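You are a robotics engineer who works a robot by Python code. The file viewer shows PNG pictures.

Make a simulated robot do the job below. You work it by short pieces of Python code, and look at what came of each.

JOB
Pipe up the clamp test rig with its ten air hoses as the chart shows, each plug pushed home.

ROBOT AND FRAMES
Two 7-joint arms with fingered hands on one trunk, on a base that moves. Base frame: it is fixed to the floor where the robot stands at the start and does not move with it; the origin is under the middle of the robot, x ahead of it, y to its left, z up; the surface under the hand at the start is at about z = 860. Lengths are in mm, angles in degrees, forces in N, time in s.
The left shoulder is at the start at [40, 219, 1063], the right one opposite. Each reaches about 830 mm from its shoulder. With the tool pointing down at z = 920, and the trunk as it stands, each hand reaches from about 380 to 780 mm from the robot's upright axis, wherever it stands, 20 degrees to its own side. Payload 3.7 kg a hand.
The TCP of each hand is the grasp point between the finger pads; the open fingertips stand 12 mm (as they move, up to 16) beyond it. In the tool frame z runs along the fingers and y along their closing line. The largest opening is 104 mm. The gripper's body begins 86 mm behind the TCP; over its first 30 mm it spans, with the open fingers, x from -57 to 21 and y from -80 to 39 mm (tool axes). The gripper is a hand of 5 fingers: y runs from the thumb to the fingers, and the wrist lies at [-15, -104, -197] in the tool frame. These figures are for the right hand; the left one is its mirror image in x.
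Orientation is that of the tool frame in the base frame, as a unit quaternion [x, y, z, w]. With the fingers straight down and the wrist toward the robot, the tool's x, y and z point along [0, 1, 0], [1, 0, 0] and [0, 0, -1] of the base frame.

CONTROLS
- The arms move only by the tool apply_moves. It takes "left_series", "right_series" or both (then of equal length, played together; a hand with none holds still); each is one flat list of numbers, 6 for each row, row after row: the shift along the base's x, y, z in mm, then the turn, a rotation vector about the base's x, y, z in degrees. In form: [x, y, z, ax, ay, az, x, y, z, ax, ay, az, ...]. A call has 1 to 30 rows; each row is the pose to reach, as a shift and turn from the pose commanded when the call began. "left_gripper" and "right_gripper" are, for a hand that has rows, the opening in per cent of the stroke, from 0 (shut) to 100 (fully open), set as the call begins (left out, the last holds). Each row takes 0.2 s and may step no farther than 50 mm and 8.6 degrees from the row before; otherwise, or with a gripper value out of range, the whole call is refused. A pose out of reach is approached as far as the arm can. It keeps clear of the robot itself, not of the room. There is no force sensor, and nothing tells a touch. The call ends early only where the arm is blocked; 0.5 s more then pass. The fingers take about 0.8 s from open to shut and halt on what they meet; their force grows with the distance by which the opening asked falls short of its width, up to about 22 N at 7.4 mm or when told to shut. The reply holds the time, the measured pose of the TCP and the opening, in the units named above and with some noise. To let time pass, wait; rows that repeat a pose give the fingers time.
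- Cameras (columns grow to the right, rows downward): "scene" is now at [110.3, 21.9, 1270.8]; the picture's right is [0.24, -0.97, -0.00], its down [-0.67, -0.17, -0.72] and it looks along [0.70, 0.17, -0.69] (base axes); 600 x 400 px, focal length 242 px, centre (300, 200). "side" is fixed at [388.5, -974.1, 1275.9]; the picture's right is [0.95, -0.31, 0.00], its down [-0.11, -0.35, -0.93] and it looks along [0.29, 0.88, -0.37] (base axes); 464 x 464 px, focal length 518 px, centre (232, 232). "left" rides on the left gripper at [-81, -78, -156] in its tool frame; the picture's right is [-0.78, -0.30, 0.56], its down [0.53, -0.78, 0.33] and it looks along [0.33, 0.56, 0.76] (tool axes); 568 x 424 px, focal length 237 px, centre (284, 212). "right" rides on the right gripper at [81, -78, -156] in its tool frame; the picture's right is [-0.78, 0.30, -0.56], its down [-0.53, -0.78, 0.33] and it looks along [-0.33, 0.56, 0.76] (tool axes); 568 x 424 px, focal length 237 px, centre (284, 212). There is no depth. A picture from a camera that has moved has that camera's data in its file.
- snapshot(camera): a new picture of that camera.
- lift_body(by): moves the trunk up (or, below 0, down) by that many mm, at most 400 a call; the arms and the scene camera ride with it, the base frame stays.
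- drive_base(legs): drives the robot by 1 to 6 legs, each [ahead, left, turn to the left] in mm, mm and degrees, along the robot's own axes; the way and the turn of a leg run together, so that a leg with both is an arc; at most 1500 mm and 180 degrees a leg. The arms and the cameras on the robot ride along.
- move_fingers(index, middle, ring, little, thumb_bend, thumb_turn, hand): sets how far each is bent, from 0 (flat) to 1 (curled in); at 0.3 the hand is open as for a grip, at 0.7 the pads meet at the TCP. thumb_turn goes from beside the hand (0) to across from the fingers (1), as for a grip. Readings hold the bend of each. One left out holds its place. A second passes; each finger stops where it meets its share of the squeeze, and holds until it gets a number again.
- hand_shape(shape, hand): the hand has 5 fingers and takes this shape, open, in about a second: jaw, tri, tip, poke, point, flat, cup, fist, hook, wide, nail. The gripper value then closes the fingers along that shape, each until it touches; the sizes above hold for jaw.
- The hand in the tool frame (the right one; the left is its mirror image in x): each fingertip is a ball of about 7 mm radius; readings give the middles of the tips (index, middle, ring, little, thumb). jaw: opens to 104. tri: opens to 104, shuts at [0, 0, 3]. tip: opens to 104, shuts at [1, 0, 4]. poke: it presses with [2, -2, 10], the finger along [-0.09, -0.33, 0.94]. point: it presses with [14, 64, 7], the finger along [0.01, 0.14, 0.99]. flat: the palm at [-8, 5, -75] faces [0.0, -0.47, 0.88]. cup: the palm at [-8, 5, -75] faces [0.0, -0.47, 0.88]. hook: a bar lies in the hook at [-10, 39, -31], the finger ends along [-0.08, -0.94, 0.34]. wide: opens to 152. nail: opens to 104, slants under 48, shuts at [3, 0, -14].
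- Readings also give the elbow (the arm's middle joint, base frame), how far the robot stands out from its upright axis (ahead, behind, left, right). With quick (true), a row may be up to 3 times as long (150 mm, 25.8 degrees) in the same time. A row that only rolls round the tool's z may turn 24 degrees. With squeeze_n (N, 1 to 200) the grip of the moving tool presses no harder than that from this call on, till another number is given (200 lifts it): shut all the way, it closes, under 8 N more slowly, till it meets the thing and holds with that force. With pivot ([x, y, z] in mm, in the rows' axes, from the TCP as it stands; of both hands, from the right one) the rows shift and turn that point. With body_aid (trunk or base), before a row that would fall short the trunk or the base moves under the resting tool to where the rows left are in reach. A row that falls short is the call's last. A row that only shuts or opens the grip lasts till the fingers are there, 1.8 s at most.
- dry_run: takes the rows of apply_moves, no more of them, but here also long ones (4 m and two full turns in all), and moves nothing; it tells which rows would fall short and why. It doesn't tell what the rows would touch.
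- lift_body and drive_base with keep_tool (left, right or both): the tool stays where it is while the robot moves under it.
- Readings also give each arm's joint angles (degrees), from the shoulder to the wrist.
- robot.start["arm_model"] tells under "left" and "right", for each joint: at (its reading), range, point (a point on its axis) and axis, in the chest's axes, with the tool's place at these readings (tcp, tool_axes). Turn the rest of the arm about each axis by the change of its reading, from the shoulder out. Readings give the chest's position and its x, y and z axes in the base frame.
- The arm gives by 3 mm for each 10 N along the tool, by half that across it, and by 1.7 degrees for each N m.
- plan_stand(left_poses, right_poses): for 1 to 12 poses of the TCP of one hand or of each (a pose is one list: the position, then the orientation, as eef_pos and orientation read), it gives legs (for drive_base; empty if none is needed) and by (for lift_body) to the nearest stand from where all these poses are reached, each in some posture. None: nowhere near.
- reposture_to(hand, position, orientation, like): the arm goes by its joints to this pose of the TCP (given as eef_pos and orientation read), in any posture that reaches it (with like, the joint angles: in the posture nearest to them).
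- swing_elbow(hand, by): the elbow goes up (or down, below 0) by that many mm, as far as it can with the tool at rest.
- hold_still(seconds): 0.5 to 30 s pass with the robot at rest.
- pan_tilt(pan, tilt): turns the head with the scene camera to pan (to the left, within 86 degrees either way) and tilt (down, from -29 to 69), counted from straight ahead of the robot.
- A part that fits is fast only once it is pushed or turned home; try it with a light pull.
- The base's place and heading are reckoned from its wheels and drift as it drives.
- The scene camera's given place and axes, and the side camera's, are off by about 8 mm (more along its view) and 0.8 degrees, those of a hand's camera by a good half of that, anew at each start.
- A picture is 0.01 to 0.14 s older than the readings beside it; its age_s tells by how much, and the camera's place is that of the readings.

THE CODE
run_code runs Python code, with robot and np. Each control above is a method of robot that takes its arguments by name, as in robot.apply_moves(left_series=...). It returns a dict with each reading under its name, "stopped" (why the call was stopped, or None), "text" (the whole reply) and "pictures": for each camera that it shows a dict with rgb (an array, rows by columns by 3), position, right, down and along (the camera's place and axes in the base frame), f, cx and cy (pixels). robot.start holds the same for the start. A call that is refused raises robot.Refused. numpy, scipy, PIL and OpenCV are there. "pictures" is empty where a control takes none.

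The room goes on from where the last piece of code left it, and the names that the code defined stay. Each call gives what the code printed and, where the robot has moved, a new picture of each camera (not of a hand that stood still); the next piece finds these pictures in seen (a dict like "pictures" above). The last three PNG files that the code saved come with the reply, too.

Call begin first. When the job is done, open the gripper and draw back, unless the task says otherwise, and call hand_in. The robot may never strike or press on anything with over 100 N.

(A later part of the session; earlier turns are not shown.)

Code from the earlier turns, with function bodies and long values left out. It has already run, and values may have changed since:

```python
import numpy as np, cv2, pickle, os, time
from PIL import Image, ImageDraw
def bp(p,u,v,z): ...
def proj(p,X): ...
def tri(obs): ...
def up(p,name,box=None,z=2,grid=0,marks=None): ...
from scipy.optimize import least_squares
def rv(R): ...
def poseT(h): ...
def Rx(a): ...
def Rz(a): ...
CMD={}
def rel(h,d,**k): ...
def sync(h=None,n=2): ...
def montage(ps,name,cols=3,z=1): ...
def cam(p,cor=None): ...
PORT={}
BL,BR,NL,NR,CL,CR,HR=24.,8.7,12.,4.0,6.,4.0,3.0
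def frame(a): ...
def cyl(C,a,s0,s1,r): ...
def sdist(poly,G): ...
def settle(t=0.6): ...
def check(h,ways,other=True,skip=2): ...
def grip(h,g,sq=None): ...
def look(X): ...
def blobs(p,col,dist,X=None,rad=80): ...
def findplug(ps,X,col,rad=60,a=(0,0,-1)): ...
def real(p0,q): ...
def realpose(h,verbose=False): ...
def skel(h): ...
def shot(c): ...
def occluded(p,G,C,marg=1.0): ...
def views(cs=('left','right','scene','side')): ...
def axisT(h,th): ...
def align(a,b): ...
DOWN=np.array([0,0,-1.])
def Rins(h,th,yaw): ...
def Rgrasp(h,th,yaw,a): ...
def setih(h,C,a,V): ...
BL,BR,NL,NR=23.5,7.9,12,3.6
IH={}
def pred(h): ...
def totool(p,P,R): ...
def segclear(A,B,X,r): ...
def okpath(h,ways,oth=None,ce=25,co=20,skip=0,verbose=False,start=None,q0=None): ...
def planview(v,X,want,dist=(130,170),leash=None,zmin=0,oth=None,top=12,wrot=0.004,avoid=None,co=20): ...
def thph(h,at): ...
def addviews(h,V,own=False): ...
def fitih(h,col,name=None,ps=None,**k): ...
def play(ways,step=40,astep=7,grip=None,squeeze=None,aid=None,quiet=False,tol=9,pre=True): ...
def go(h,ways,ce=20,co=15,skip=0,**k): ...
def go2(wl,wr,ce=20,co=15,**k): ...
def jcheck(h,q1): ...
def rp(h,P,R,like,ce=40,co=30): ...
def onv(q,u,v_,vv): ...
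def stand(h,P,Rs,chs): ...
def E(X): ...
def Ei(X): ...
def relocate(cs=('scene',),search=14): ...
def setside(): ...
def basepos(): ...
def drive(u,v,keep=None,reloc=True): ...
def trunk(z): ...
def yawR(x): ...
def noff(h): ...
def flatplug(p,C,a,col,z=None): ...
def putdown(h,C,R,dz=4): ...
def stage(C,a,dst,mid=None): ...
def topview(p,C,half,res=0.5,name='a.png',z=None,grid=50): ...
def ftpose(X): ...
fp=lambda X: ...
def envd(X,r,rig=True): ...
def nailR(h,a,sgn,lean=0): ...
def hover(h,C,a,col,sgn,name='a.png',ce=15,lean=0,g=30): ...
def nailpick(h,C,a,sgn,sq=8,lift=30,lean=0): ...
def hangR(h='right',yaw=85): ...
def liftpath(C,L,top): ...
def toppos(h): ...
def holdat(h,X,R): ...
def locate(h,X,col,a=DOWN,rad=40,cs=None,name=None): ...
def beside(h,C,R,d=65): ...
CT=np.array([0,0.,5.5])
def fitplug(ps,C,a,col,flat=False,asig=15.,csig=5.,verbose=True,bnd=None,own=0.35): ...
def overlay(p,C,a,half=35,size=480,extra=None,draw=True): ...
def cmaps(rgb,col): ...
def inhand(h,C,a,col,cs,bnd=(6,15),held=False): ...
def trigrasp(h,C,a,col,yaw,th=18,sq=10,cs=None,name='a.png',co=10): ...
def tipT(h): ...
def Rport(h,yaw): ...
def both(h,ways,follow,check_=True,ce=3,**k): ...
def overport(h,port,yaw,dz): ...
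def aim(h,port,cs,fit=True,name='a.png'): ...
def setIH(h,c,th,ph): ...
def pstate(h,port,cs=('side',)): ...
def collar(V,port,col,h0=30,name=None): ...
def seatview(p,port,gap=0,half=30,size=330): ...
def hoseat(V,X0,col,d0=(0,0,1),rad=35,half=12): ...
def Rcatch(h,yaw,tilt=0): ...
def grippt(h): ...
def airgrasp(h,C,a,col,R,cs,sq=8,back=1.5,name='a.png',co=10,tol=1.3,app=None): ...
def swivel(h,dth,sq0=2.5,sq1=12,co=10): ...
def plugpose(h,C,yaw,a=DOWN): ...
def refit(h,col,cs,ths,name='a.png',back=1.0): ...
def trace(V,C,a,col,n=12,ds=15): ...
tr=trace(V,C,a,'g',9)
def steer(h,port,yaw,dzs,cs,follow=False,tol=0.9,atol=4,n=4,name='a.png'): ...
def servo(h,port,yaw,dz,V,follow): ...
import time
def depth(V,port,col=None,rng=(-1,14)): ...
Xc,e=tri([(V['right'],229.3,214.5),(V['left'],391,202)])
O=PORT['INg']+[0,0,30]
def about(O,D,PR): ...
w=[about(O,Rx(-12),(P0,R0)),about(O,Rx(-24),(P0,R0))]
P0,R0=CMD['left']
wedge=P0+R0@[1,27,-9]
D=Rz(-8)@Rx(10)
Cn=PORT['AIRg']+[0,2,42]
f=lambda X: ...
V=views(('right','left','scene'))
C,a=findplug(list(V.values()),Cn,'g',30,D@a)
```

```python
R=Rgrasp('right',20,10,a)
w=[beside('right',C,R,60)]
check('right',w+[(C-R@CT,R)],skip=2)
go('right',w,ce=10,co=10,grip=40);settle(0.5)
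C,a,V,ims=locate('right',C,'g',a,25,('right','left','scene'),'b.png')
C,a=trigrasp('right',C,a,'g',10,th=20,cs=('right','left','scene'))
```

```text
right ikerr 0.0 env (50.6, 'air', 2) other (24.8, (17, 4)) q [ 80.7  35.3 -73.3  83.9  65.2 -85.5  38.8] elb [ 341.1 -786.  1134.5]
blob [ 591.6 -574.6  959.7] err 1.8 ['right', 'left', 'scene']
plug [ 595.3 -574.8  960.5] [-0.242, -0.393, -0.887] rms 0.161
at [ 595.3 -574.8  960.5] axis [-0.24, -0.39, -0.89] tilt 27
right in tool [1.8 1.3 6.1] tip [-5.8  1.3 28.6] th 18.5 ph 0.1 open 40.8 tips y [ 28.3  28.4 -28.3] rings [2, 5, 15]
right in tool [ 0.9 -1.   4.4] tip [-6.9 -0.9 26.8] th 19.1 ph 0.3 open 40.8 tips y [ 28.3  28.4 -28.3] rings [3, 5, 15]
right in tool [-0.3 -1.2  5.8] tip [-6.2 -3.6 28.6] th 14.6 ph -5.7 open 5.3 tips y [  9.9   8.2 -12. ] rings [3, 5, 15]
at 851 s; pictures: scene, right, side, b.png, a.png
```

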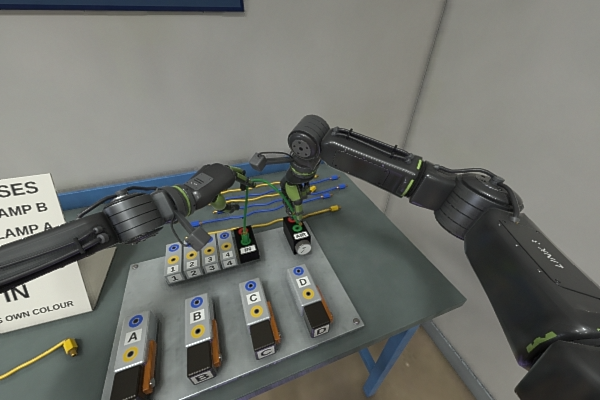

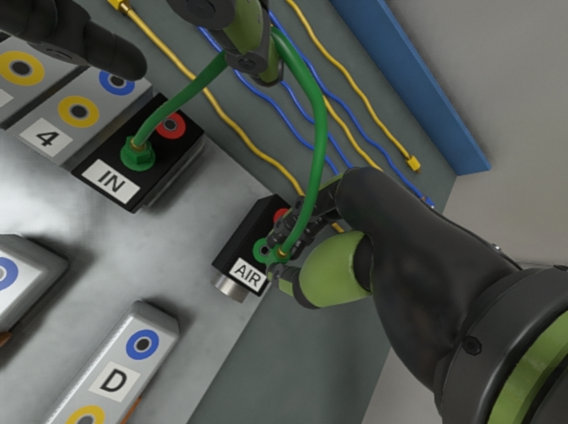

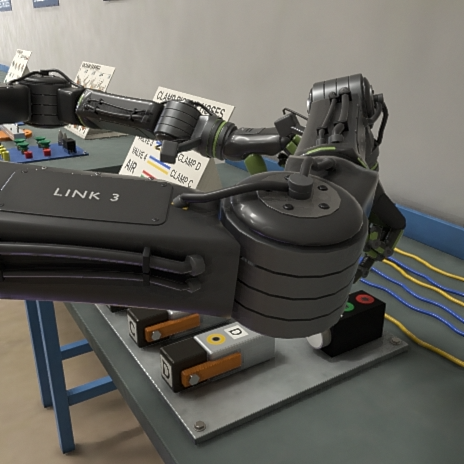

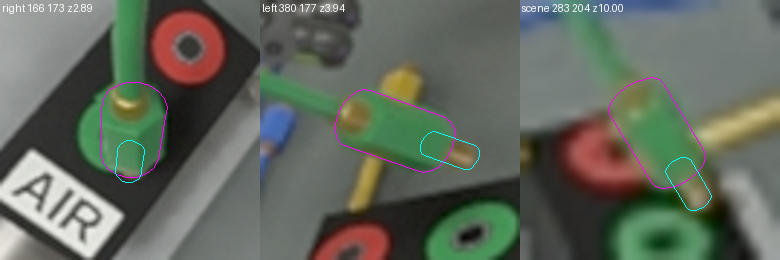

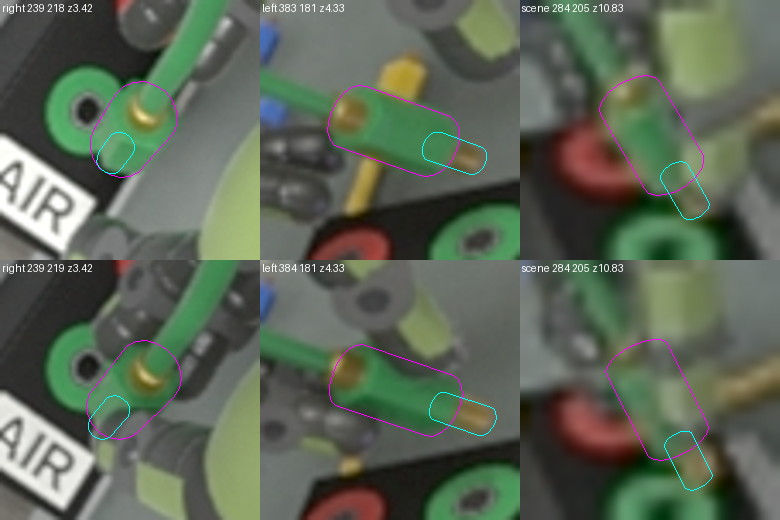

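```python
wl=[(CMD['left'][0]+[-6,-20,-12],CMD['left'][1])]
go2(wl,[overport('right','AIRg',10,14)],ce=3,co=8,step=15,astep=5);settle(0.5)
e,V=steer('right','AIRg',10,[10,3],('right','left','scene'))
```

```text
10 tip-port [3.  1.6 9.1] tilt 3.4 c [ 0.9 -0.9  6.3] th 13 ph -3 cost 0.18
10 tip-port [-1.9  1.4 11.7] tilt 1.5 c [ 0.7 -1.1  3.9] th 13 ph -4 cost 0.19
3 tip-port [-0.8  1.   1.3] tilt 5.7 c [ 1.1 -1.4  7.1] th 8 ph -7 cost 0.30
3 tip-port [ 4.7 -2.   3.9] tilt 8.3 c [ 2.3 -0.6  7. ] th 15 ph -2 cost 0.28
3 tip-port [-4.6  2.5  4.4] tilt 3.2 c [ 1.9 -1.8  5.9] th 12 ph -3 cost 0.34
3 tip-port [-0.3  1.3  2. ] tilt 7.1 c [ 0.5 -1.6  7.5] th 7 ph -8 cost 0.28
at 861 s; pictures: scene, right, left, side, a.png
```

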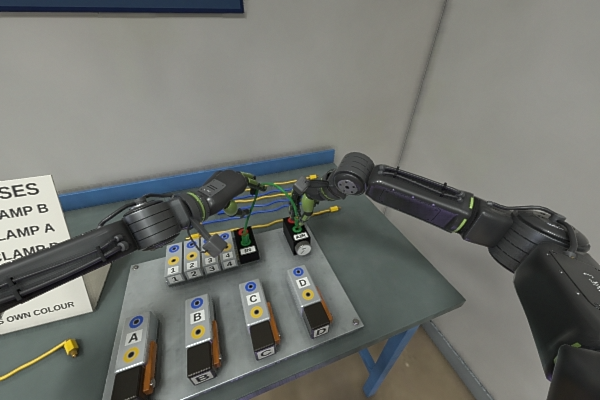

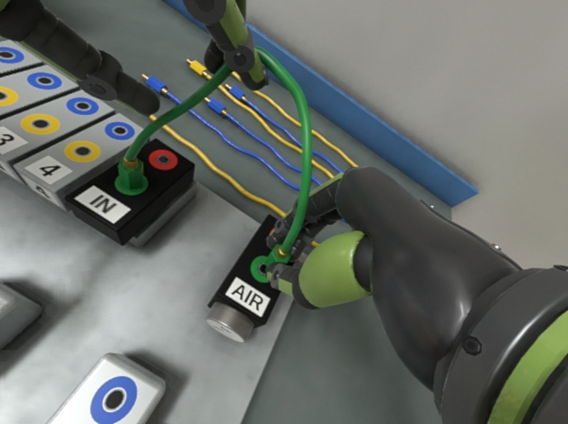

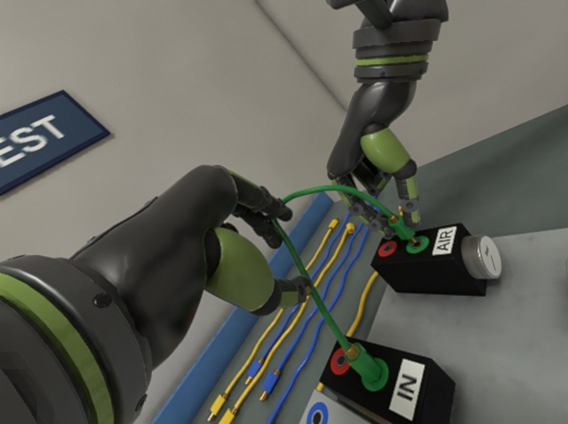

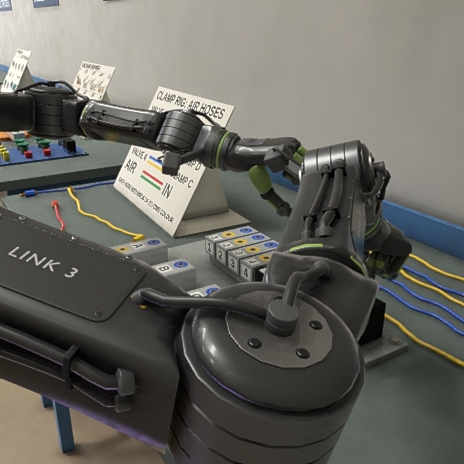

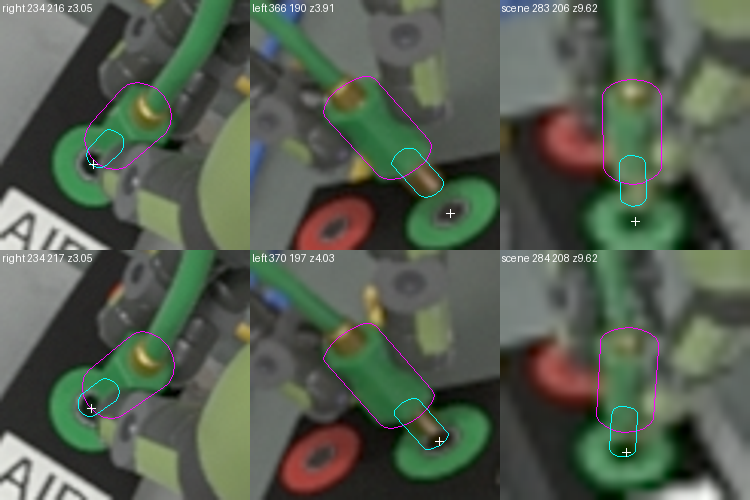

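```python
s=open('lib29.py').read().split('def refit')[0]
s=s.replace("LAST={}\n","")
s=s.replace("        D.append((p,G[ok],*cmaps(rgb[ok],col),sc_,w))","        D.append((p,G[ok],*cmaps(rgb[ok],col),sc_,w,ringmask(p,G[ok],col),ringmask(p,G[ok],'y')))")
s=s.replace("for p,G,B,Y,sc_,w in D:","for p,G,B,Y,sc_,w,rb,ry in D:")
s=s.replace("            Ym=Y[m];","            wb&=~rb[m];wn&=~ry[m];wc&=~ry[m]\n            Ym=Y[m];")
s='''
def ringmask(p,G,col):
    m=np.zeros(len(G),bool)
    if p.get('tool'): return m
    r=p['along']+np.outer((G[:,0]-p['cx'])/p['f'],p['right'])+np.outer((G[:,1]-p['cy'])/p['f'],p['down'])
    for n,X in PORT.items():
        if n[-1]!=col: continue
        t=(X[2]-p['position'][2])/r[:,2];d=np.linalg.norm(p['position'][:2]+t[:,None]*r[:,:2]-X[:2],axis=1)
        px=np.linalg.norm(X-p['position'])/p['f']
        m|=(t>0)&(d<12.6+1.2*px)&(d>4.5-px)
    return m
'''+s
open('lib33.py','w').write(s);exec(s)
setIH('right',[0.8,-1,5.2],13,-3.5)
for k in range(2):
    V=views(('right','left','scene'));P,R=V['right']['real'];C,a=P+R@IH['right'][0],R@IH['right'][1]
    C,a=fitplug(list(V.values()),C,a,'g',bnd=(3,9),gp=P+R@grippt('right'),gw=3)
    print('tip',C+a*(BL/2+NL)-PORT['AIRg'],'c',R.T@(C-P),thph('right',R.T@a),[V[k]['nring'] for k in V])
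montage([overlay(p,C,a,30,400,[PORT['AIRg']]) for p in V.values()],'a.png',3)
```

```text
plug [ 602.1 -578.5  942.7] [-0.051, 0.048, -0.998] rms 0.25
tip [1.  0.1 2.1] c [ 0.1 -1.2  7.2] (np.float64(9.132847740641951), np.float64(-5.845918279588835)) [7, 1, 14]
plug [ 602.2 -578.6  942.8] [-0.031, 0.025, -0.999] rms 0.254
tip [ 1.5 -0.5  2.2] c [ 0.1 -1.2  7.1] (np.float64(10.656259306511158), np.float64(-4.949628286953178)) [7, 1, 14]
at 861 s; pictures: a.png
```

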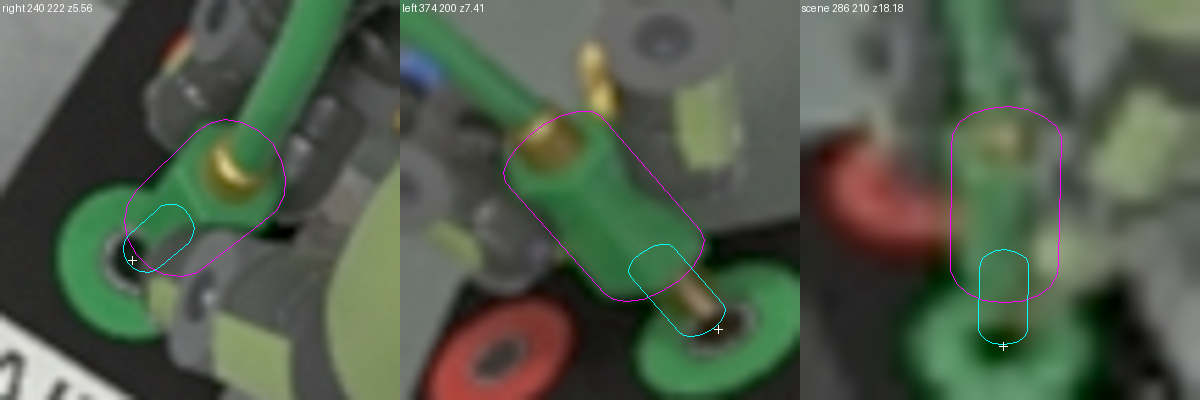

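```python
IH['right']=(R.T@(C-P),R.T@a)
ims=[]
for d in ([-1.0,0,-4],[0,0,-3.5],[0,0,-3],[0,0,-2]):
    rel('right',d,step=3);settle(0.6)
    V,e,lag=pstate('right','AIRg',('left',))
    P,R=V['right']['real'];C,a=P+R@IH['right'][0],R@IH['right'][1]
    ims+=[overlay(V[k],C,a,30,300,[PORT['AIRg']]) for k in('left','right')]
    if lag[2]>3: break
montage(ims,'a.png',4)
```

```text
tip [ 2.4 -2.5 -1.4] lag [-0.3 -1.6  4. ] tips [10.4 10.   4.7] [-9.4  9.   3.2] [  0.3 -11.9   2.7] open 5.7
at 863 s; pictures: scene, side, a.png
```

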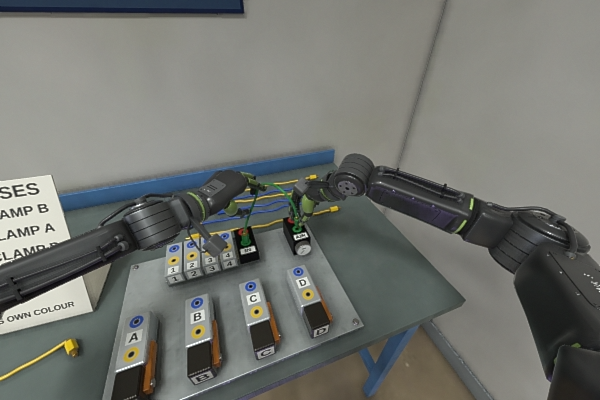

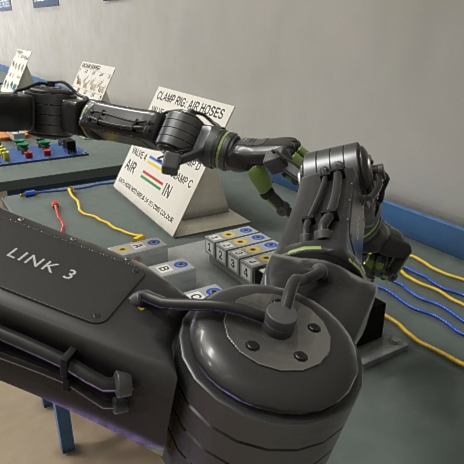

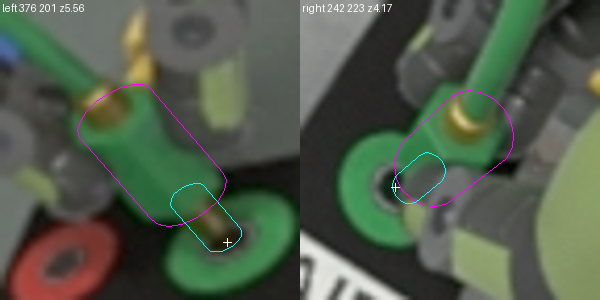

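```python
V=views(('right','left','scene'));P,R=V['right']['real'];C,a=P+R@IH['right'][0],R@IH['right'][1]
C,a=fitplug(list(V.values()),C,a,'g',bnd=(4,12))
print('tip',C+a*(BL/2+NL)-PORT['AIRg'],'c',R.T@(C-P),thph('right',R.T@a),[V[k]['nring'] for k in V],CMD['right'][0],poseT('right')[0],P,rv(R@CMD['right'][1].T))
montage([overlay(p,C,a,24,400,[PORT['AIRg']]) for p in V.values()]+[overlay(p,C+a*10,None,20,400) for p in V.values()],'a.png',3)
```

```text
plug [ 602.1 -578.5  941.2] [-0.051, 0.039, -0.998] rms 0.262
tip [ 1.  -0.1  0.6] c [ 2.7 -1.5  5.6] (np.float64(9.710288350685321), np.float64(-6.164888239126371)) [7, 1, 14] [ 602.7 -580.2  943.6] [ 602.3 -581.8  947.6] [ 603.9 -582.1  946.2] [ 0.  -0.2 -0.5]
at 863 s; pictures: a.png
```

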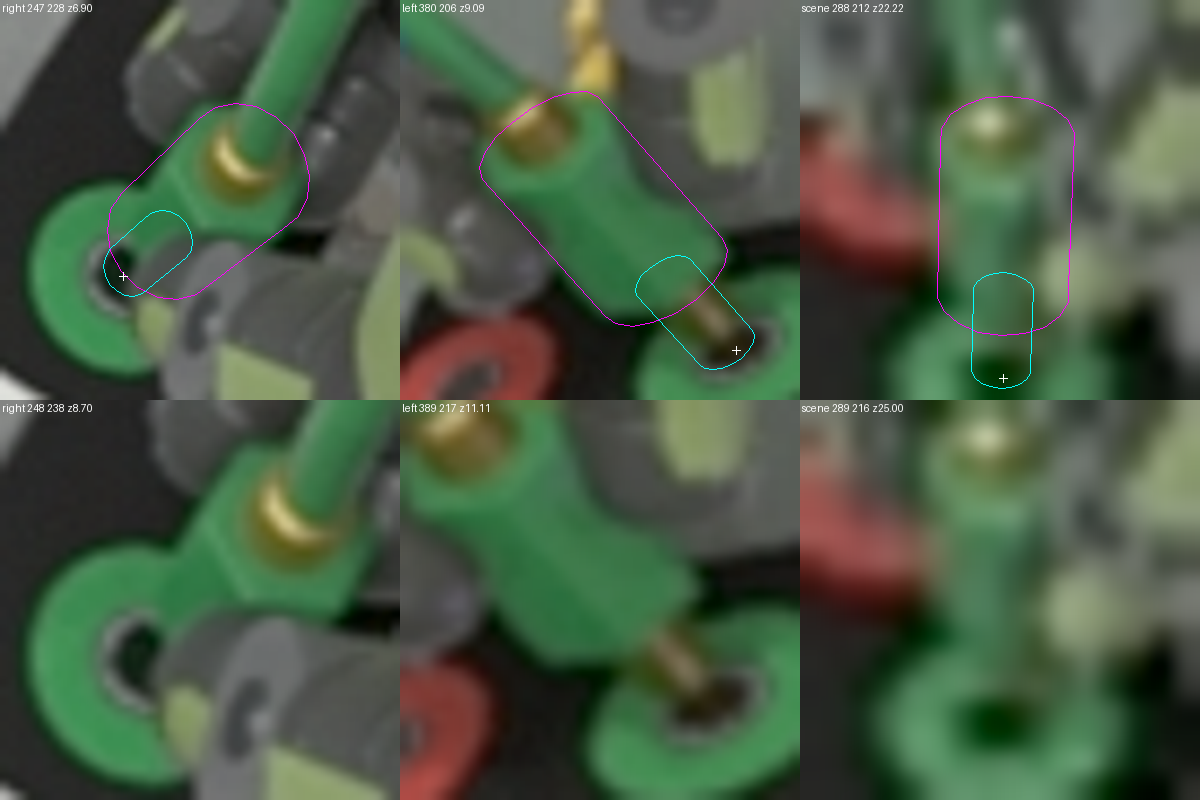

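```python
print(bp(V['left'],416.0,243.1,918.5)-PORT['AIRg'],bp(V['scene'],298.2,227.6,920)-PORT['AIRg'],V['left']['position'],V['right']['position'],V['scene']['position'])
Vold=V
rel('right',[0,0,9],step=4);settle(0.6)
V=views(('right','left','scene'));P,R=V['right']['real'];print(poseT('right')[0]-CMD['right'][0])
setIH('right',[0.3,-1,5.6],18,-1)
C,a=P+R@IH['right'][0],R@IH['right'][1]
montage([overlay(p,C,a,24,400,[PORT['AIRg']]) for p in V.values()]+[overlay(p,C+a*10,None,20,400) for p in V.values()],'a.png',3)
```

```text
[ 0.4 -0.7  1.6] [ 1.2 -3.4  3.1] [ 440.8 -397.1 1091.4] [ 507.4 -552.9 1114. ] [ 157.7 -434.  1376.2]
[-0.6 -2.1  1.3]
at 864 s; pictures: scene, right, side, a.png
```

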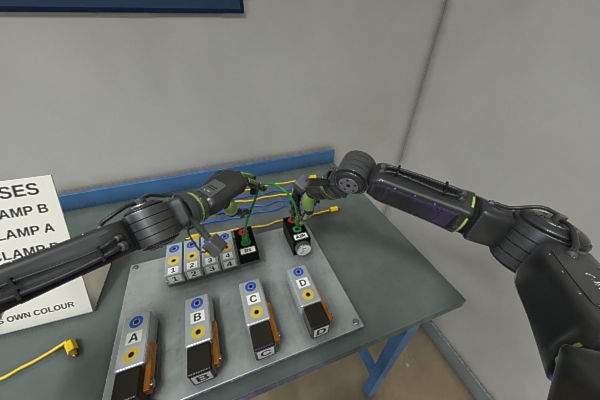

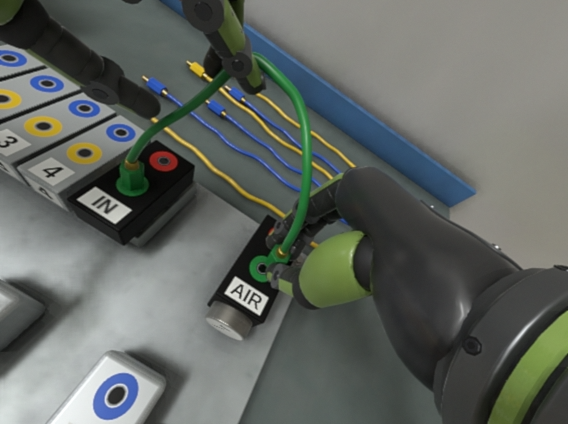

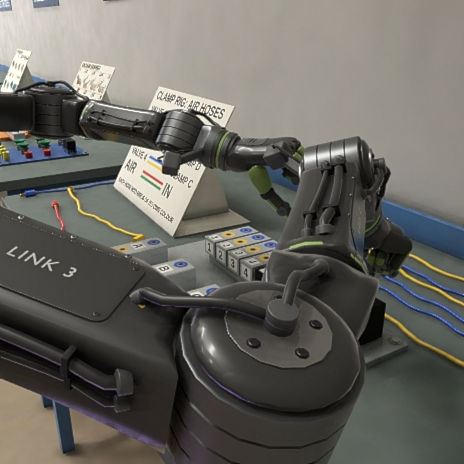

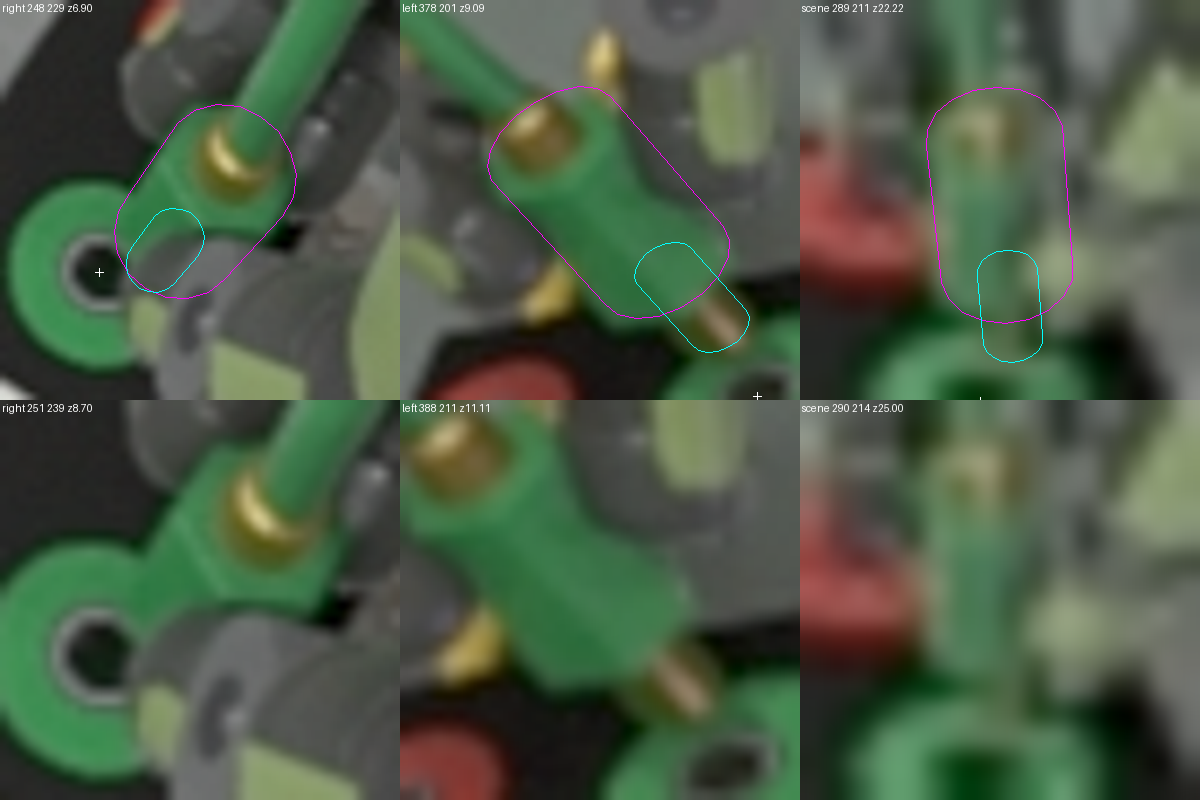

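```python
s='''
GEO=dict(BL=23.5,RC=8.3,NL=12.,NR=3.6,CL=6.,CR=4.0)
_a6=np.radians(np.arange(6)*60.);_a12=np.radians(np.arange(12)*30.)
def prism(c,a,e,f,s0,s1,r,an):
    q=r*(np.cos(an)[:,None]*e+np.sin(an)[:,None]*f);return np.vstack([c+a*s0+q,c+a*s1+q])
def hull(p,X):
    uv=proj(p,X);i=cv2.convexHull(uv.astype(np.float32),clockwise=False,returnPoints=False)[:,0];h=uv[i]
    if np.sum(h[:,0]*np.roll(h[:,1],-1)-h[:,1]*np.roll(h[:,0],-1))<0: h=h[::-1]
    return h
def occl2(p,G,C,marg,dep):
    if 'occ' not in p: return np.zeros(len(G),bool)
    S=p['occ'];d=S[:,:3]-p['position'];dist=np.linalg.norm(d,axis=1)
    m=(dist<np.linalg.norm(C-p['position'])+dep)&(dist>S[:,3]+5)&(d@p['along']>0)
    if not m.any(): return np.zeros(len(G),bool)
    r=p['along']+np.outer((G[:,0]-p['cx'])/p['f'],p['right'])+np.outer((G[:,1]-p['cy'])/p['f'],p['down']);r/=np.linalg.norm(r,axis=1)[:,None]
    t=r@d[m].T
    return ((dist[m]**2-t**2)<(S[m,3]+marg)**2).any(1)
def fit2(ps,C,a,col,bnd=(5,15),csig=4.,asig=10.,gp=None,gs=1.0,geo=False,rolls=(0,20,40),verbose=False,shift=0.35,flat=False):
    ps=[cam(p) for p in ps];C=np.asarray(C,float);a,e,f=frame(a);D=[];g0=np.array(list(GEO.values()))
    for p in ps:
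        dep=(C-p['position'])@p['along']
        if dep<30: continue
        uv=proj(p,C);sc_=p['f']/dep*(np.linalg.norm(C-p['position'])/dep)**0.5;r=int(40*sc_)+2;H,W_=p['rgb'].shape[:2]
        xs=np.arange(max(0,int(uv[0])-r),min(W_,int(uv[0])+r));ys=np.arange(max(0,int(uv[1])-r),min(H,int(uv[1])+r))
        if len(xs)<4 or len(ys)<4: continue
        G=np.stack(np.meshgrid(xs+.5,ys+.5),-1).reshape(-1,2);rgb=p['rgb'][ys[0]:ys[-1]+1,xs[0]:xs[-1]+1].reshape(-1,3)
        oc=occl2(p,G,C,2.0+0.7/sc_,9)
        if (~oc).sum()<20: continue
        D.append((p,G,*cmaps(rgb,col),sc_,min(1,0.9/sc_)**0.7,oc,ringmask(p,G,col),ringmask(p,G,'y')))
    if not D: raise RuntimeError('no view')
    def un(x):
        aa=a+e*np.radians(x[3])+f*np.radians(x[4])*(not flat);aa/=np.linalg.norm(aa);ee=e-aa*(e@aa);ee/=np.linalg.norm(ee)
        return C+x[:3]*([1,1,0] if flat else 1),aa,ee,np.cross(aa,ee),(g0+x[-6:] if geo else g0)
    def sds(p,G,x,k):
        c,aa,ee,ff,(bl,rc,nl,nr,cl,cr)=un(x);G=G-x[6+2*k:8+2*k]*p['f']/np.linalg.norm(C-p['position'])
        return (sdist(hull(p,prism(c,aa,ee,ff,-bl/2,bl/2,rc,_a6+np.radians(x[5]))),G),sdist(hull(p,prism(c,aa,ee,ff,bl/2,bl/2+nl,nr*1.02,_a12)),G),sdist(hull(p,prism(c,aa,ee,ff,-bl/2-cl,-bl/2,cr*1.02,_a12)),G))
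    n=6+2*len(D)+6*bool(geo);bb=np.r_[[bnd[0]]*3,[bnd[1]]*2,200,[3]*(n-6)].astype(float)
    ssig=np.repeat([shift*(1.6 if d[0]['cam'] in('scene','side') else 1)*(1 if d[0].get('nring',0)>=3 else 2) for d in D],2)
    def run(x,soft,bw,nf):
        c,aa=un(x)[:2];sel=[]
        for k,(p,G,B,Y,sc_,w,oc,rb,ry) in enumerate(D):
            sb,sn,sl=sds(p,G,x,k);band=bw*sc_+1.2;m=np.minimum(np.minimum(sb,sn),sl)<band
            if m.sum()<10: continue
            Gm=G[m];sb,sn,sl=sb[m],sn[m],sl[m];front=(p['position']-c)@aa>0
            sh=np.minimum(np.linalg.norm(Gm-proj(p,c-aa*(BL/2+CL+2)),axis=1)-4.5*sc_,sdist(hull(p,cyl(c,aa,-BL/2-CL-16,-BL/2-CL,HR+2)),Gm))
            wb=(sb<band)&(sb>-band)&(np.minimum(sl,sh)>0.7)&~rb[m]
            if col=='y': wb&=(sn>0.8)|(sb<-0.8)
            elif front: wb&=sn>0.8
            wn=(sn<band)&((sb>1.0)|(front and col!='y'))&~ry[m]
            wc=(sl<band)&(sh>-1.5*sc_)&((sb>1.0)|(not front))&(col!='y')&(sn>band)&~ry[m]
            Ym=Y[m];o_=wn&(sn>0.8);lo=min(np.median(Ym[o_]),0.7) if o_.sum()>4 else 0;Ym=np.clip((Ym-lo)/(1-lo),0,1)
            sel.append((k,p,Gm,B[m],Ym,wb,wn,wc,w,oc[m]))
        def fun(x):
            res=[np.zeros(0)];sg=lambda s_:1/(1+np.exp(np.clip(s_/soft,-30,30)))
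            for k,p,G,B,Y,wb,wn,wc,w,oc in sel:
                for s_,O,m,ww in zip(sds(p,G,x,k),(B,Y,Y),(wb,wn,wc),(1,1.2,0.8)):
                    d=sg(s_[m])-O[m];res.append(w*ww*np.where(oc[m],np.minimum(d,0),d)/0.3)
            c,aa=un(x)[:2];pr=np.r_[x[:3]/csig,x[3:5]/asig,x[6:6+2*len(D)]/ssig]
            if gp is not None: pr=np.r_[pr,np.cross(gp-c,aa)/gs]
            return np.r_[np.concatenate(res),np.tile(pr/3,18),x[6+2*len(D):]/5]
        return least_squares(fun,np.clip(x,-bb*.99,bb*.99)+1e-3,x_scale=np.r_[1,1,1,3,3,10,np.ones(n-6)],max_nfev=nf,loss='soft_l1',f_scale=1.0,bounds=(-bb,bb),xtol=1e-3,ftol=1e-4)
    x=run(np.zeros(n),1.2,5,10).x;out=[]
    for r_ in rolls:
        x1=x.copy();x1[5]=r_;out.append(run(x1,0.6,3,12))
    s_=run(min(out,key=lambda o:o.cost).x,0.42,2.5,15);c,aa,ee,ff,g=un(s_.x);r_=np.radians(s_.x[5])
    LAST.update(cost=s_.cost/len(s_.fun),e=ee*np.cos(r_)+ff*np.sin(r_),geo=g,shift=s_.x[6:6+2*len(D)])
    try: LAST['sd']=np.sqrt(np.diag(np.linalg.inv(s_.jac.T@s_.jac+1e-6*np.eye(n))))[:5]
    except Exception: pass
    if verbose: print('plug',c,np.round(aa,3).tolist(),'cost %.3f'%LAST['cost'],'shift',LAST['shift'],'sd',LAST['sd'])
    return c,aa
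def ov2(p,C,a,half=28,size=330,extra=None,e=None):
    im=overlay(p,C,None,half,size,extra);p=cam(p);uv=proj(p,C);r=min(300,max(8,int(half*p['f']/max(20,(C-p['position'])@p['along']))))
    o=np.array([int(np.clip(uv[0],-2000,2000))-r,int(np.clip(uv[1],-2000,2000))-r]);z=size/(2*r);d=ImageDraw.Draw(im)
    e=LAST.get('e',frame(a)[1]) if e is None else e;e=e-a*(e@a);e/=np.linalg.norm(e);f=np.cross(a,e);bl,rc,nl,nr,cl,cr=GEO.values()
    for X,c in((prism(C,a,e,f,-bl/2,bl/2,rc,_a6),(255,0,255)),(prism(C,a,e,f,bl/2,bl/2+nl,nr,_a12),(0,255,255)),(prism(C,a,e,f,-bl/2-cl,-bl/2,cr,_a12),(0,255,255))):
        h=(hull(p,X)-o)*z;d.line([tuple(x) for x in h]+[tuple(h[0])],fill=c)
    return im
'''
open('lib34.py','w').write(s);exec(s)
t=time.time()
for VV in (V,Vold):
  P,R=VV['right']['real']
  for th,ph in((18,-1),(9,-7)):
    setIH('right',[0.3,-1,5.6],th,ph);C,a=P+R@IH['right'][0],R@IH['right'][1]
    C,a=fit2(list(VV.values()),C,a,'g',verbose=True)
    print('  tip',C+a*(BL/2+NL)-PORT['AIRg'],'c',R.T@(C-P),np.round(thph('right',R.T@a),1))
  if VV is V: ims=[ov2(p,C,a,24,400,[PORT['AIRg']]) for p in VV.values()]
ims+=[ov2(p,C,a,24,400,[PORT['AIRg']]) for p in VV.values()]
print(time.time()-t);montage(ims,'a.png',3)
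```

```text
plug [ 600.9 -579.2  949.1] [0.022, -0.097, -0.995] cost 0.150 shift [ 0.5 -0.1  1.2  1.1 -0.4 -0.1] sd [0.5 0.3 0.7 0.7 0.7]
  tip [ 1.6 -4.1  8.6] c [ 1.2 -0.1  4.5] [18.2 -3.2]
plug [ 600.9 -579.2  949.2] [0.023, -0.096, -0.995] cost 0.150 shift [ 0.5 -0.1  1.2  1.1 -0.5 -0.1] sd [0.5 0.3 0.7 0.7 0.7]
  tip [ 1.6 -4.   8.7] c [ 1.3 -0.1  4.4] [18.2 -3.1]
plug [ 600.7 -577.5  944.7] [-0.026, -0.023, -0.999] cost 0.179 shift [ 0.5 -0.   1.1  2.1 -0.3 -0.4] sd [0.6 0.3 0.9 0.6 0.5]
  tip [ 0.2 -0.5  4.1] c [ 4.8 -2.4  2.4] [13.5 -5.3]
plug [ 600.8 -577.4  944.6] [-0.027, -0.013, -1.0] cost 0.177 shift [ 0.5 -0.   1.   1.9 -0.3 -0.4] sd [0.6 0.3 0.8 0.6 0.6]
  tip [ 0.3 -0.2  4. ] c [ 4.8 -2.4  2.5] [12.9 -5.3]
16.365988731384277
at 864 s; pictures: a.png
```

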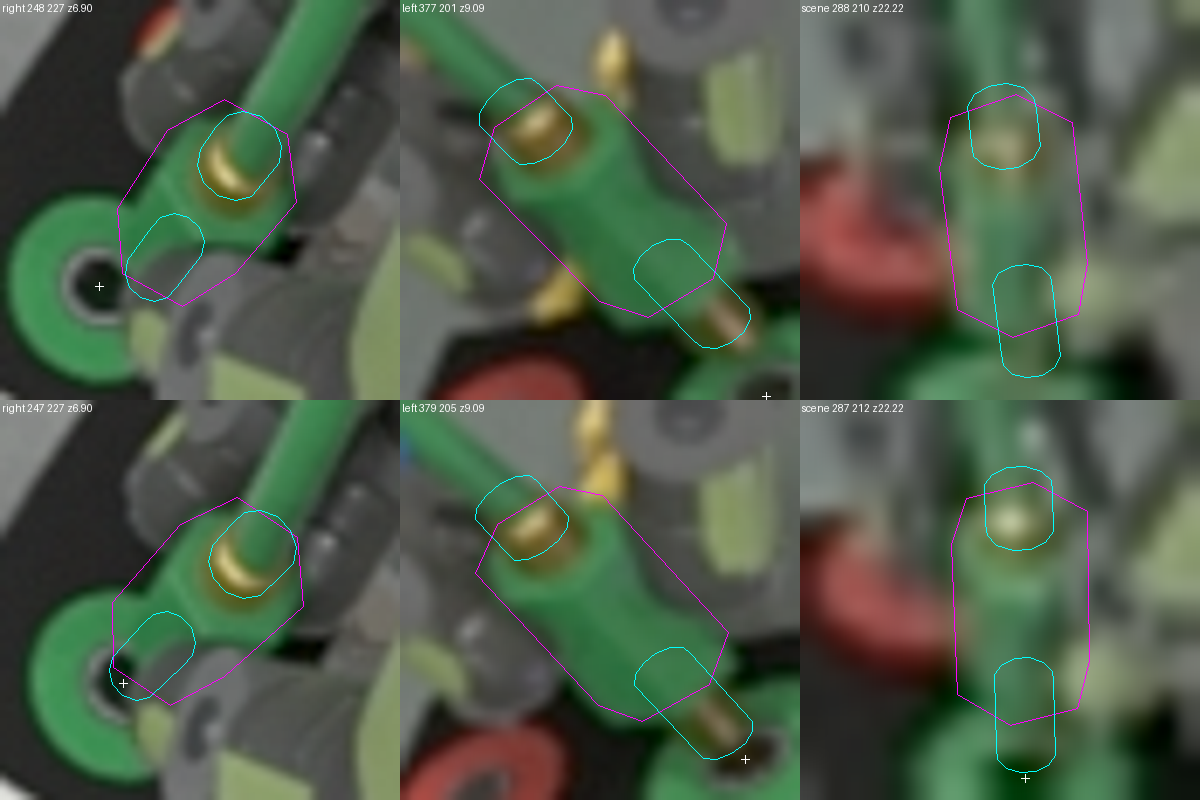

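```python
def dbg(p,C,col,half=26,size=400):
    q=dict(p);H,W_=p['rgb'].shape[:2];G_=np.stack(np.meshgrid(np.arange(W_)+.5,np.arange(H)+.5),-1).reshape(-1,2)
    uv=proj(p,C);m=np.abs(G_-uv).max(1)<70;oc=np.zeros(len(G_),bool);sc_=p['f']/np.linalg.norm(C-p['position'])
    oc[m]=occl2(p,G_[m],C,2+0.7/sc_,9)
    B,Y=cmaps(p['rgb'],col);q['rgb']=(np.dstack([Y,B,oc.reshape(H,W_)*0.4])*255).astype(np.uint8);return q
P,R=V['right']['real'];setIH('right',[0.3,-1,6.8],18,-2);C,a=P+R@IH['right'][0],R@IH['right'][1]
montage([ov2(dbg(p,C,'g'),C,a,26,400) for p in V.values()]+[ov2(p,C,a,26,400) for p in V.values()],'a.png',3)
```

```text
at 864 s; pictures: a.png
```

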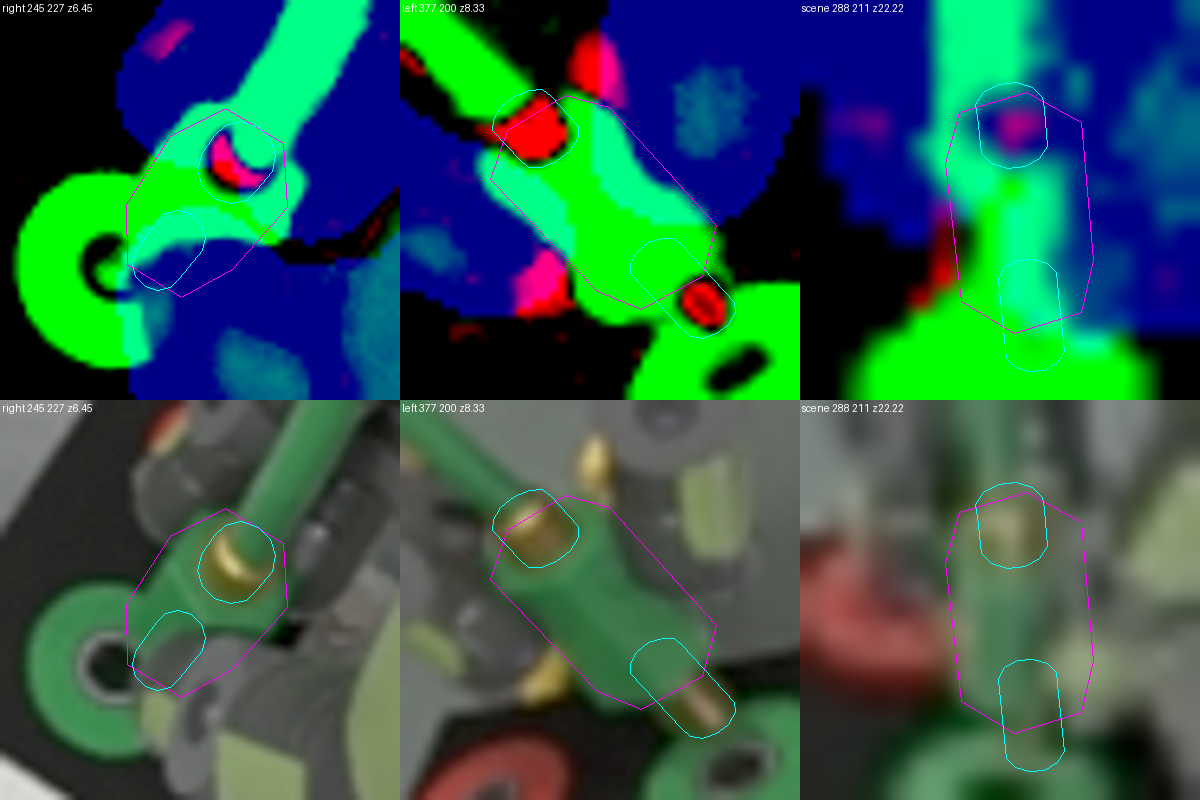

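```python
s='''
def linmaps(p,col):
    k='lin'+col
    if k not in p:
        f=p['rgb'].astype(np.float32);r,g,b=f[...,0],f[...,1],f[...,2]
        B={'g':g-(r+b)/2-0.6*np.maximum(r-b,0),'b':b-(r+g)/2,'r':r-(g+b)/2-1.0*np.maximum(g-b,0),'y':(r+g)/2-b}[col]
        Y={'g':r-b,'b':(r+g)/2-b,'r':(g-b)*1.4,'y':r-b}[col]
        p[k]=(cv2.GaussianBlur(B,(0,0),0.5),cv2.GaussianBlur(Y,(0,0),0.5))
    return p[k]
def contour(h,ds):
    e=np.roll(h,-1,0)-h;L=np.linalg.norm(e,axis=1);cum=np.r_[0,np.cumsum(L)];t=np.arange(ds/2,cum[-1],ds);i=np.searchsorted(cum,t)-1
    n=np.stack([e[:,1],-e[:,0]],1)/(L[:,None]+1e-9)
    return h[i]+e[i]*((t-cum[i])/(L[i]+1e-9))[:,None],n[i]
def edges(S,Q,N,R,gmin):
    t=np.arange(-R-1,R+1.01,0.25);X=(Q[:,None]+t[None,:,None]*N[:,None]-0.5).astype(np.float32)
    pr=cv2.remap(S,X[...,0],X[...,1],cv2.INTER_CUBIC,borderMode=cv2.BORDER_REPLICATE);g=(pr[:,:-8]-pr[:,8:])/2;tt=t[4:-4]
    j=(g*np.exp(-0.5*(tt/(R*0.9))**2)).argmax(1);ar=np.arange(len(j))
    for _ in range(6):
        jl=np.maximum(j-1,0);jr=np.minimum(j+1,len(tt)-1);j=np.where(g[ar,jr]>g[ar,j],jr,np.where(g[ar,jl]>g[ar,j],jl,j))
    gm=g[ar,j];w=np.clip(g-0.6*gm[:,None],0,None)*(np.abs(tt[None]-tt[j][:,None])<=1.5);d=(w*tt).sum(1)/(w.sum(1)+1e-9)
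    ok=(gm>gmin)&(j>0)&(j<len(tt)-1)
    return Q+d[:,None]*N,ok,np.clip(gm/(2.5*gmin),0,1)
def fit3(ps,C,a,col,csig=4.,asig=10.,gp=None,gs=1.0,geo=False,verbose=False,shift=0.3,flat=False,search=(3.5,2.5,2,2),e0=None):
    ps=[cam(p) for p in ps];C=np.asarray(C,float);a,e,f=frame(a);g0=np.array(list(GEO.values()));D=[]
    for p in ps:
        uv=proj(p,C)
        if (C-p['position'])@p['along']>30 and 5<uv[0]<2*p['cx']-5 and 5<uv[1]<2*p['cy']-5: D.append(p)
    if not D: raise RuntimeError('no view')
    SC=[p['f']/np.sqrt(((C-p['position'])@p['along'])*np.linalg.norm(C-p['position'])) for p in D]
    def un(x):
        aa=a+e*np.radians(x[3])+f*np.radians(x[4])*(not flat);aa/=np.linalg.norm(aa);ee=e-aa*(e@aa);ee/=np.linalg.norm(ee)
        return C+x[:3]*([1,1,0] if flat else 1),aa,ee,np.cross(aa,ee),(g0+x[-6:] if geo else g0)
    def hulls(k,x,U=None):
        c,aa,ee,ff,(bl,rc,nl,nr,cl,cr)=U or un(x);p=D[k];o=x[6+2*k:8+2*k]*SC[k]
        return [hull(p,X)+o for X in (prism(c,aa,ee,ff,-bl/2,bl/2,rc,_a6+np.radians(x[5])),prism(c,aa,ee,ff,bl/2,bl/2+nl,nr*1.02,_a12),prism(c,aa,ee,ff,-bl/2-cl,-bl/2,cr*1.02,_a12))]
    n=6+2*len(D)+6*bool(geo)
    ssig=np.repeat([shift*(1.6 if p['cam'] in('scene','side') else 1)*(1 if p.get('nring',0)>=3 else 2) for p in D],2)
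    def gather(x,Rmm):
        c,aa=un(x)[:2];out=[]
        for k,p in enumerate(D):
            H=hulls(k,x);SB,SY=linmaps(p,col);sc_=SC[k];front=(p['position']-c)@aa>0;R=max(1.5,Rmm*sc_);top=proj(p,c-aa*(BL/2+GEO['CL']+1))
            for j in range(3):
                if j==2 and col=='y': continue
                Q,N=contour(H[j],max(0.8,sc_*0.9));sd=[sdist(h,Q) for h in H]
                if j==0: m=(sd[2]>1)&(sd[1]>1)&~ringmask(p,Q+N*1.5,col)&(np.linalg.norm(Q-top,axis=1)>5*sc_+1)
                elif j==1: m=((sd[0]>1.2)|(front and col!='y'))&~ringmask(p,Q+N*1.5,'y')
                else: m=((sd[0]>1.2)|(not front))&(np.linalg.norm(Q-top,axis=1)>3.6*sc_+0.5)
                m&=~occl2(p,Q+N*0.5,c-aa*12*(j==2),0.8,7 if j<2 else 0)
                if m.sum()==0: continue
                P_,ok,w=edges(SB if j==0 else SY,Q[m],N[m],R,3.0 if j==0 else 2.5)
                out.append((k,j,P_[ok],w[ok]*(1,0.8,0.6)[j]/np.sqrt(1+(0.4*sc_)**2),int((~ok).sum())))
        return out
    def solve(x,E_,fs,nf=8):
        def fun(x):
            U=un(x);HH=[hulls(k,x,U) for k in range(len(D))]
            res=[np.zeros(0)]+[sdist(HH[k][j],P_)*w/0.45 for k,j,P_,w,_ in E_ if len(P_)]
            pr=np.r_[x[:3]/csig,x[3:5]/asig,x[6:6+2*len(D)]/ssig]
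            if gp is not None: pr=np.r_[pr,np.cross(gp-U[0],U[1])/gs]
            return np.r_[np.concatenate(res),np.tile(pr/3,18),x[6+2*len(D):]/5,x[5]/1000]
        return least_squares(fun,x+1e-3,x_scale=np.r_[1,1,1,3,3,10,np.ones(n-6)],max_nfev=nf,loss='cauchy',f_scale=fs,xtol=1e-3,ftol=1e-4)
    x=np.zeros(n)
    if e0 is not None: x[5]=np.degrees(np.arctan2(e0@f,e0@e))
    for it,Rm in enumerate(search):
        E_=gather(x,Rm);fs=max(1,3-it)
        if it==1 and e0 is None:
            o=[]
            for r_ in (0,15,30,45): x1=x.copy();x1[5]=r_;o.append(solve(x1,E_,fs,5))
            s_=min(o,key=lambda o:o.cost)
        else: s_=solve(x,E_,fs)
        x=s_.x
    c,aa,ee,ff,g=un(x);r_=np.radians(x[5]);ne=sum(len(q[2]) for q in E_)
    LAST.update(cost=float(np.median(np.abs(s_.fun[:ne]))) if ne else 9,ne=ne,miss=sum(q[4] for q in E_),e=ee*np.cos(r_)+ff*np.sin(r_),geo=g,shift=x[6:6+2*len(D)],edges={p['cam']:np.vstack([np.zeros((0,2))]+[q[2] for q in E_ if q[0]==k]) for k,p in enumerate(D)})
    LAST['sd']=np.sqrt(np.diag(np.linalg.inv(s_.jac.T@s_.jac+1e-6*np.eye(n))))[:5]
    if verbose: print('plug',c,np.round(aa,3).tolist(),'cost %.2f n %d/%d'%(LAST['cost'],ne,LAST['miss']),'shift',LAST['shift'],'sd',LAST['sd'])
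    return c,aa
def ov3(p,C,a,half=28,size=330,extra=None):
    im=ov2(p,C,a,half,size,extra);p=cam(p);uv=proj(p,C);r=min(300,max(8,int(half*p['f']/max(20,(C-p['position'])@p['along']))))
    o=np.array([int(uv[0])-r,int(uv[1])-r]);z=size/(2*r);d=ImageDraw.Draw(im)
    for x,y in (LAST['edges'].get(p['cam'],np.zeros((0,2)))-o)*z: d.ellipse([x-1,y-1,x+1,y+1],fill=(255,255,255))
    return im
'''
open('lib35.py','w').write(s);exec(s)
t=time.time();ims=[]
for VV in (V,Vold):
  P,R=VV['right']['real']
  for th,ph in((18,-1),(9,-7)):
    setIH('right',[0.3,-1,5.6],th,ph);C,a=P+R@IH['right'][0],R@IH['right'][1]
    C,a=fit3(list(VV.values()),C,a,'g',verbose=True)
    print('  tip',C+a*(BL/2+NL)-PORT['AIRg'],'c',R.T@(C-P),np.round(thph('right',R.T@a),1))
  ims+=[ov3(p,C,a,24,400,[PORT['AIRg']]) for p in VV.values()]
print(time.time()-t);montage(ims,'a.png',3)
```

```text
plug [ 601.1 -580.1  946.5] [0.059, -0.09, -0.994] cost 0.32 n 140/5 shift [ 0.1  0.1 -0.2  0.1 -0.1  0.1] sd [0.4 0.3 0.6 0.6 0.6]
  tip [ 2.6 -4.8  6. ] c [-0.2 -0.2  6.9] [18.2 -1. ]
plug [ 601.2 -580.1  946.4] [0.057, -0.088, -0.995] cost 0.32 n 139/5 shift [ 0.   0.  -0.1  0.  -0.1  0.1] sd [0.4 0.3 0.6 0.6 0.6]
  tip [ 2.7 -4.7  5.9] c [-0.2 -0.1  6.9] [18.  -1.1]
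plug [ 602.3 -578.9  941.7] [0.077, -0.103, -0.992] cost 0.45 n 131/1 shift [ 0.   0.  -0.1 -0.  -0.2  0.1] sd [0.5 0.3 0.6 0.7 0.6]
  tip [ 4.2 -3.9  1.3] c [ 2.4 -1.4  5. ] [19.  -0.3]
plug [ 602.2 -578.9  941.8] [0.068, -0.094, -0.993] cost 0.45 n 126/5 shift [ 0.   0.1 -0.2 -0.  -0.2  0.1] sd [0.5 0.3 0.6 0.7 0.7]
  tip [ 3.9 -3.6  1.3] c [ 2.5 -1.4  5. ] [18.4 -0.7]
7.155574560165405
at 864 s; pictures: a.png
```

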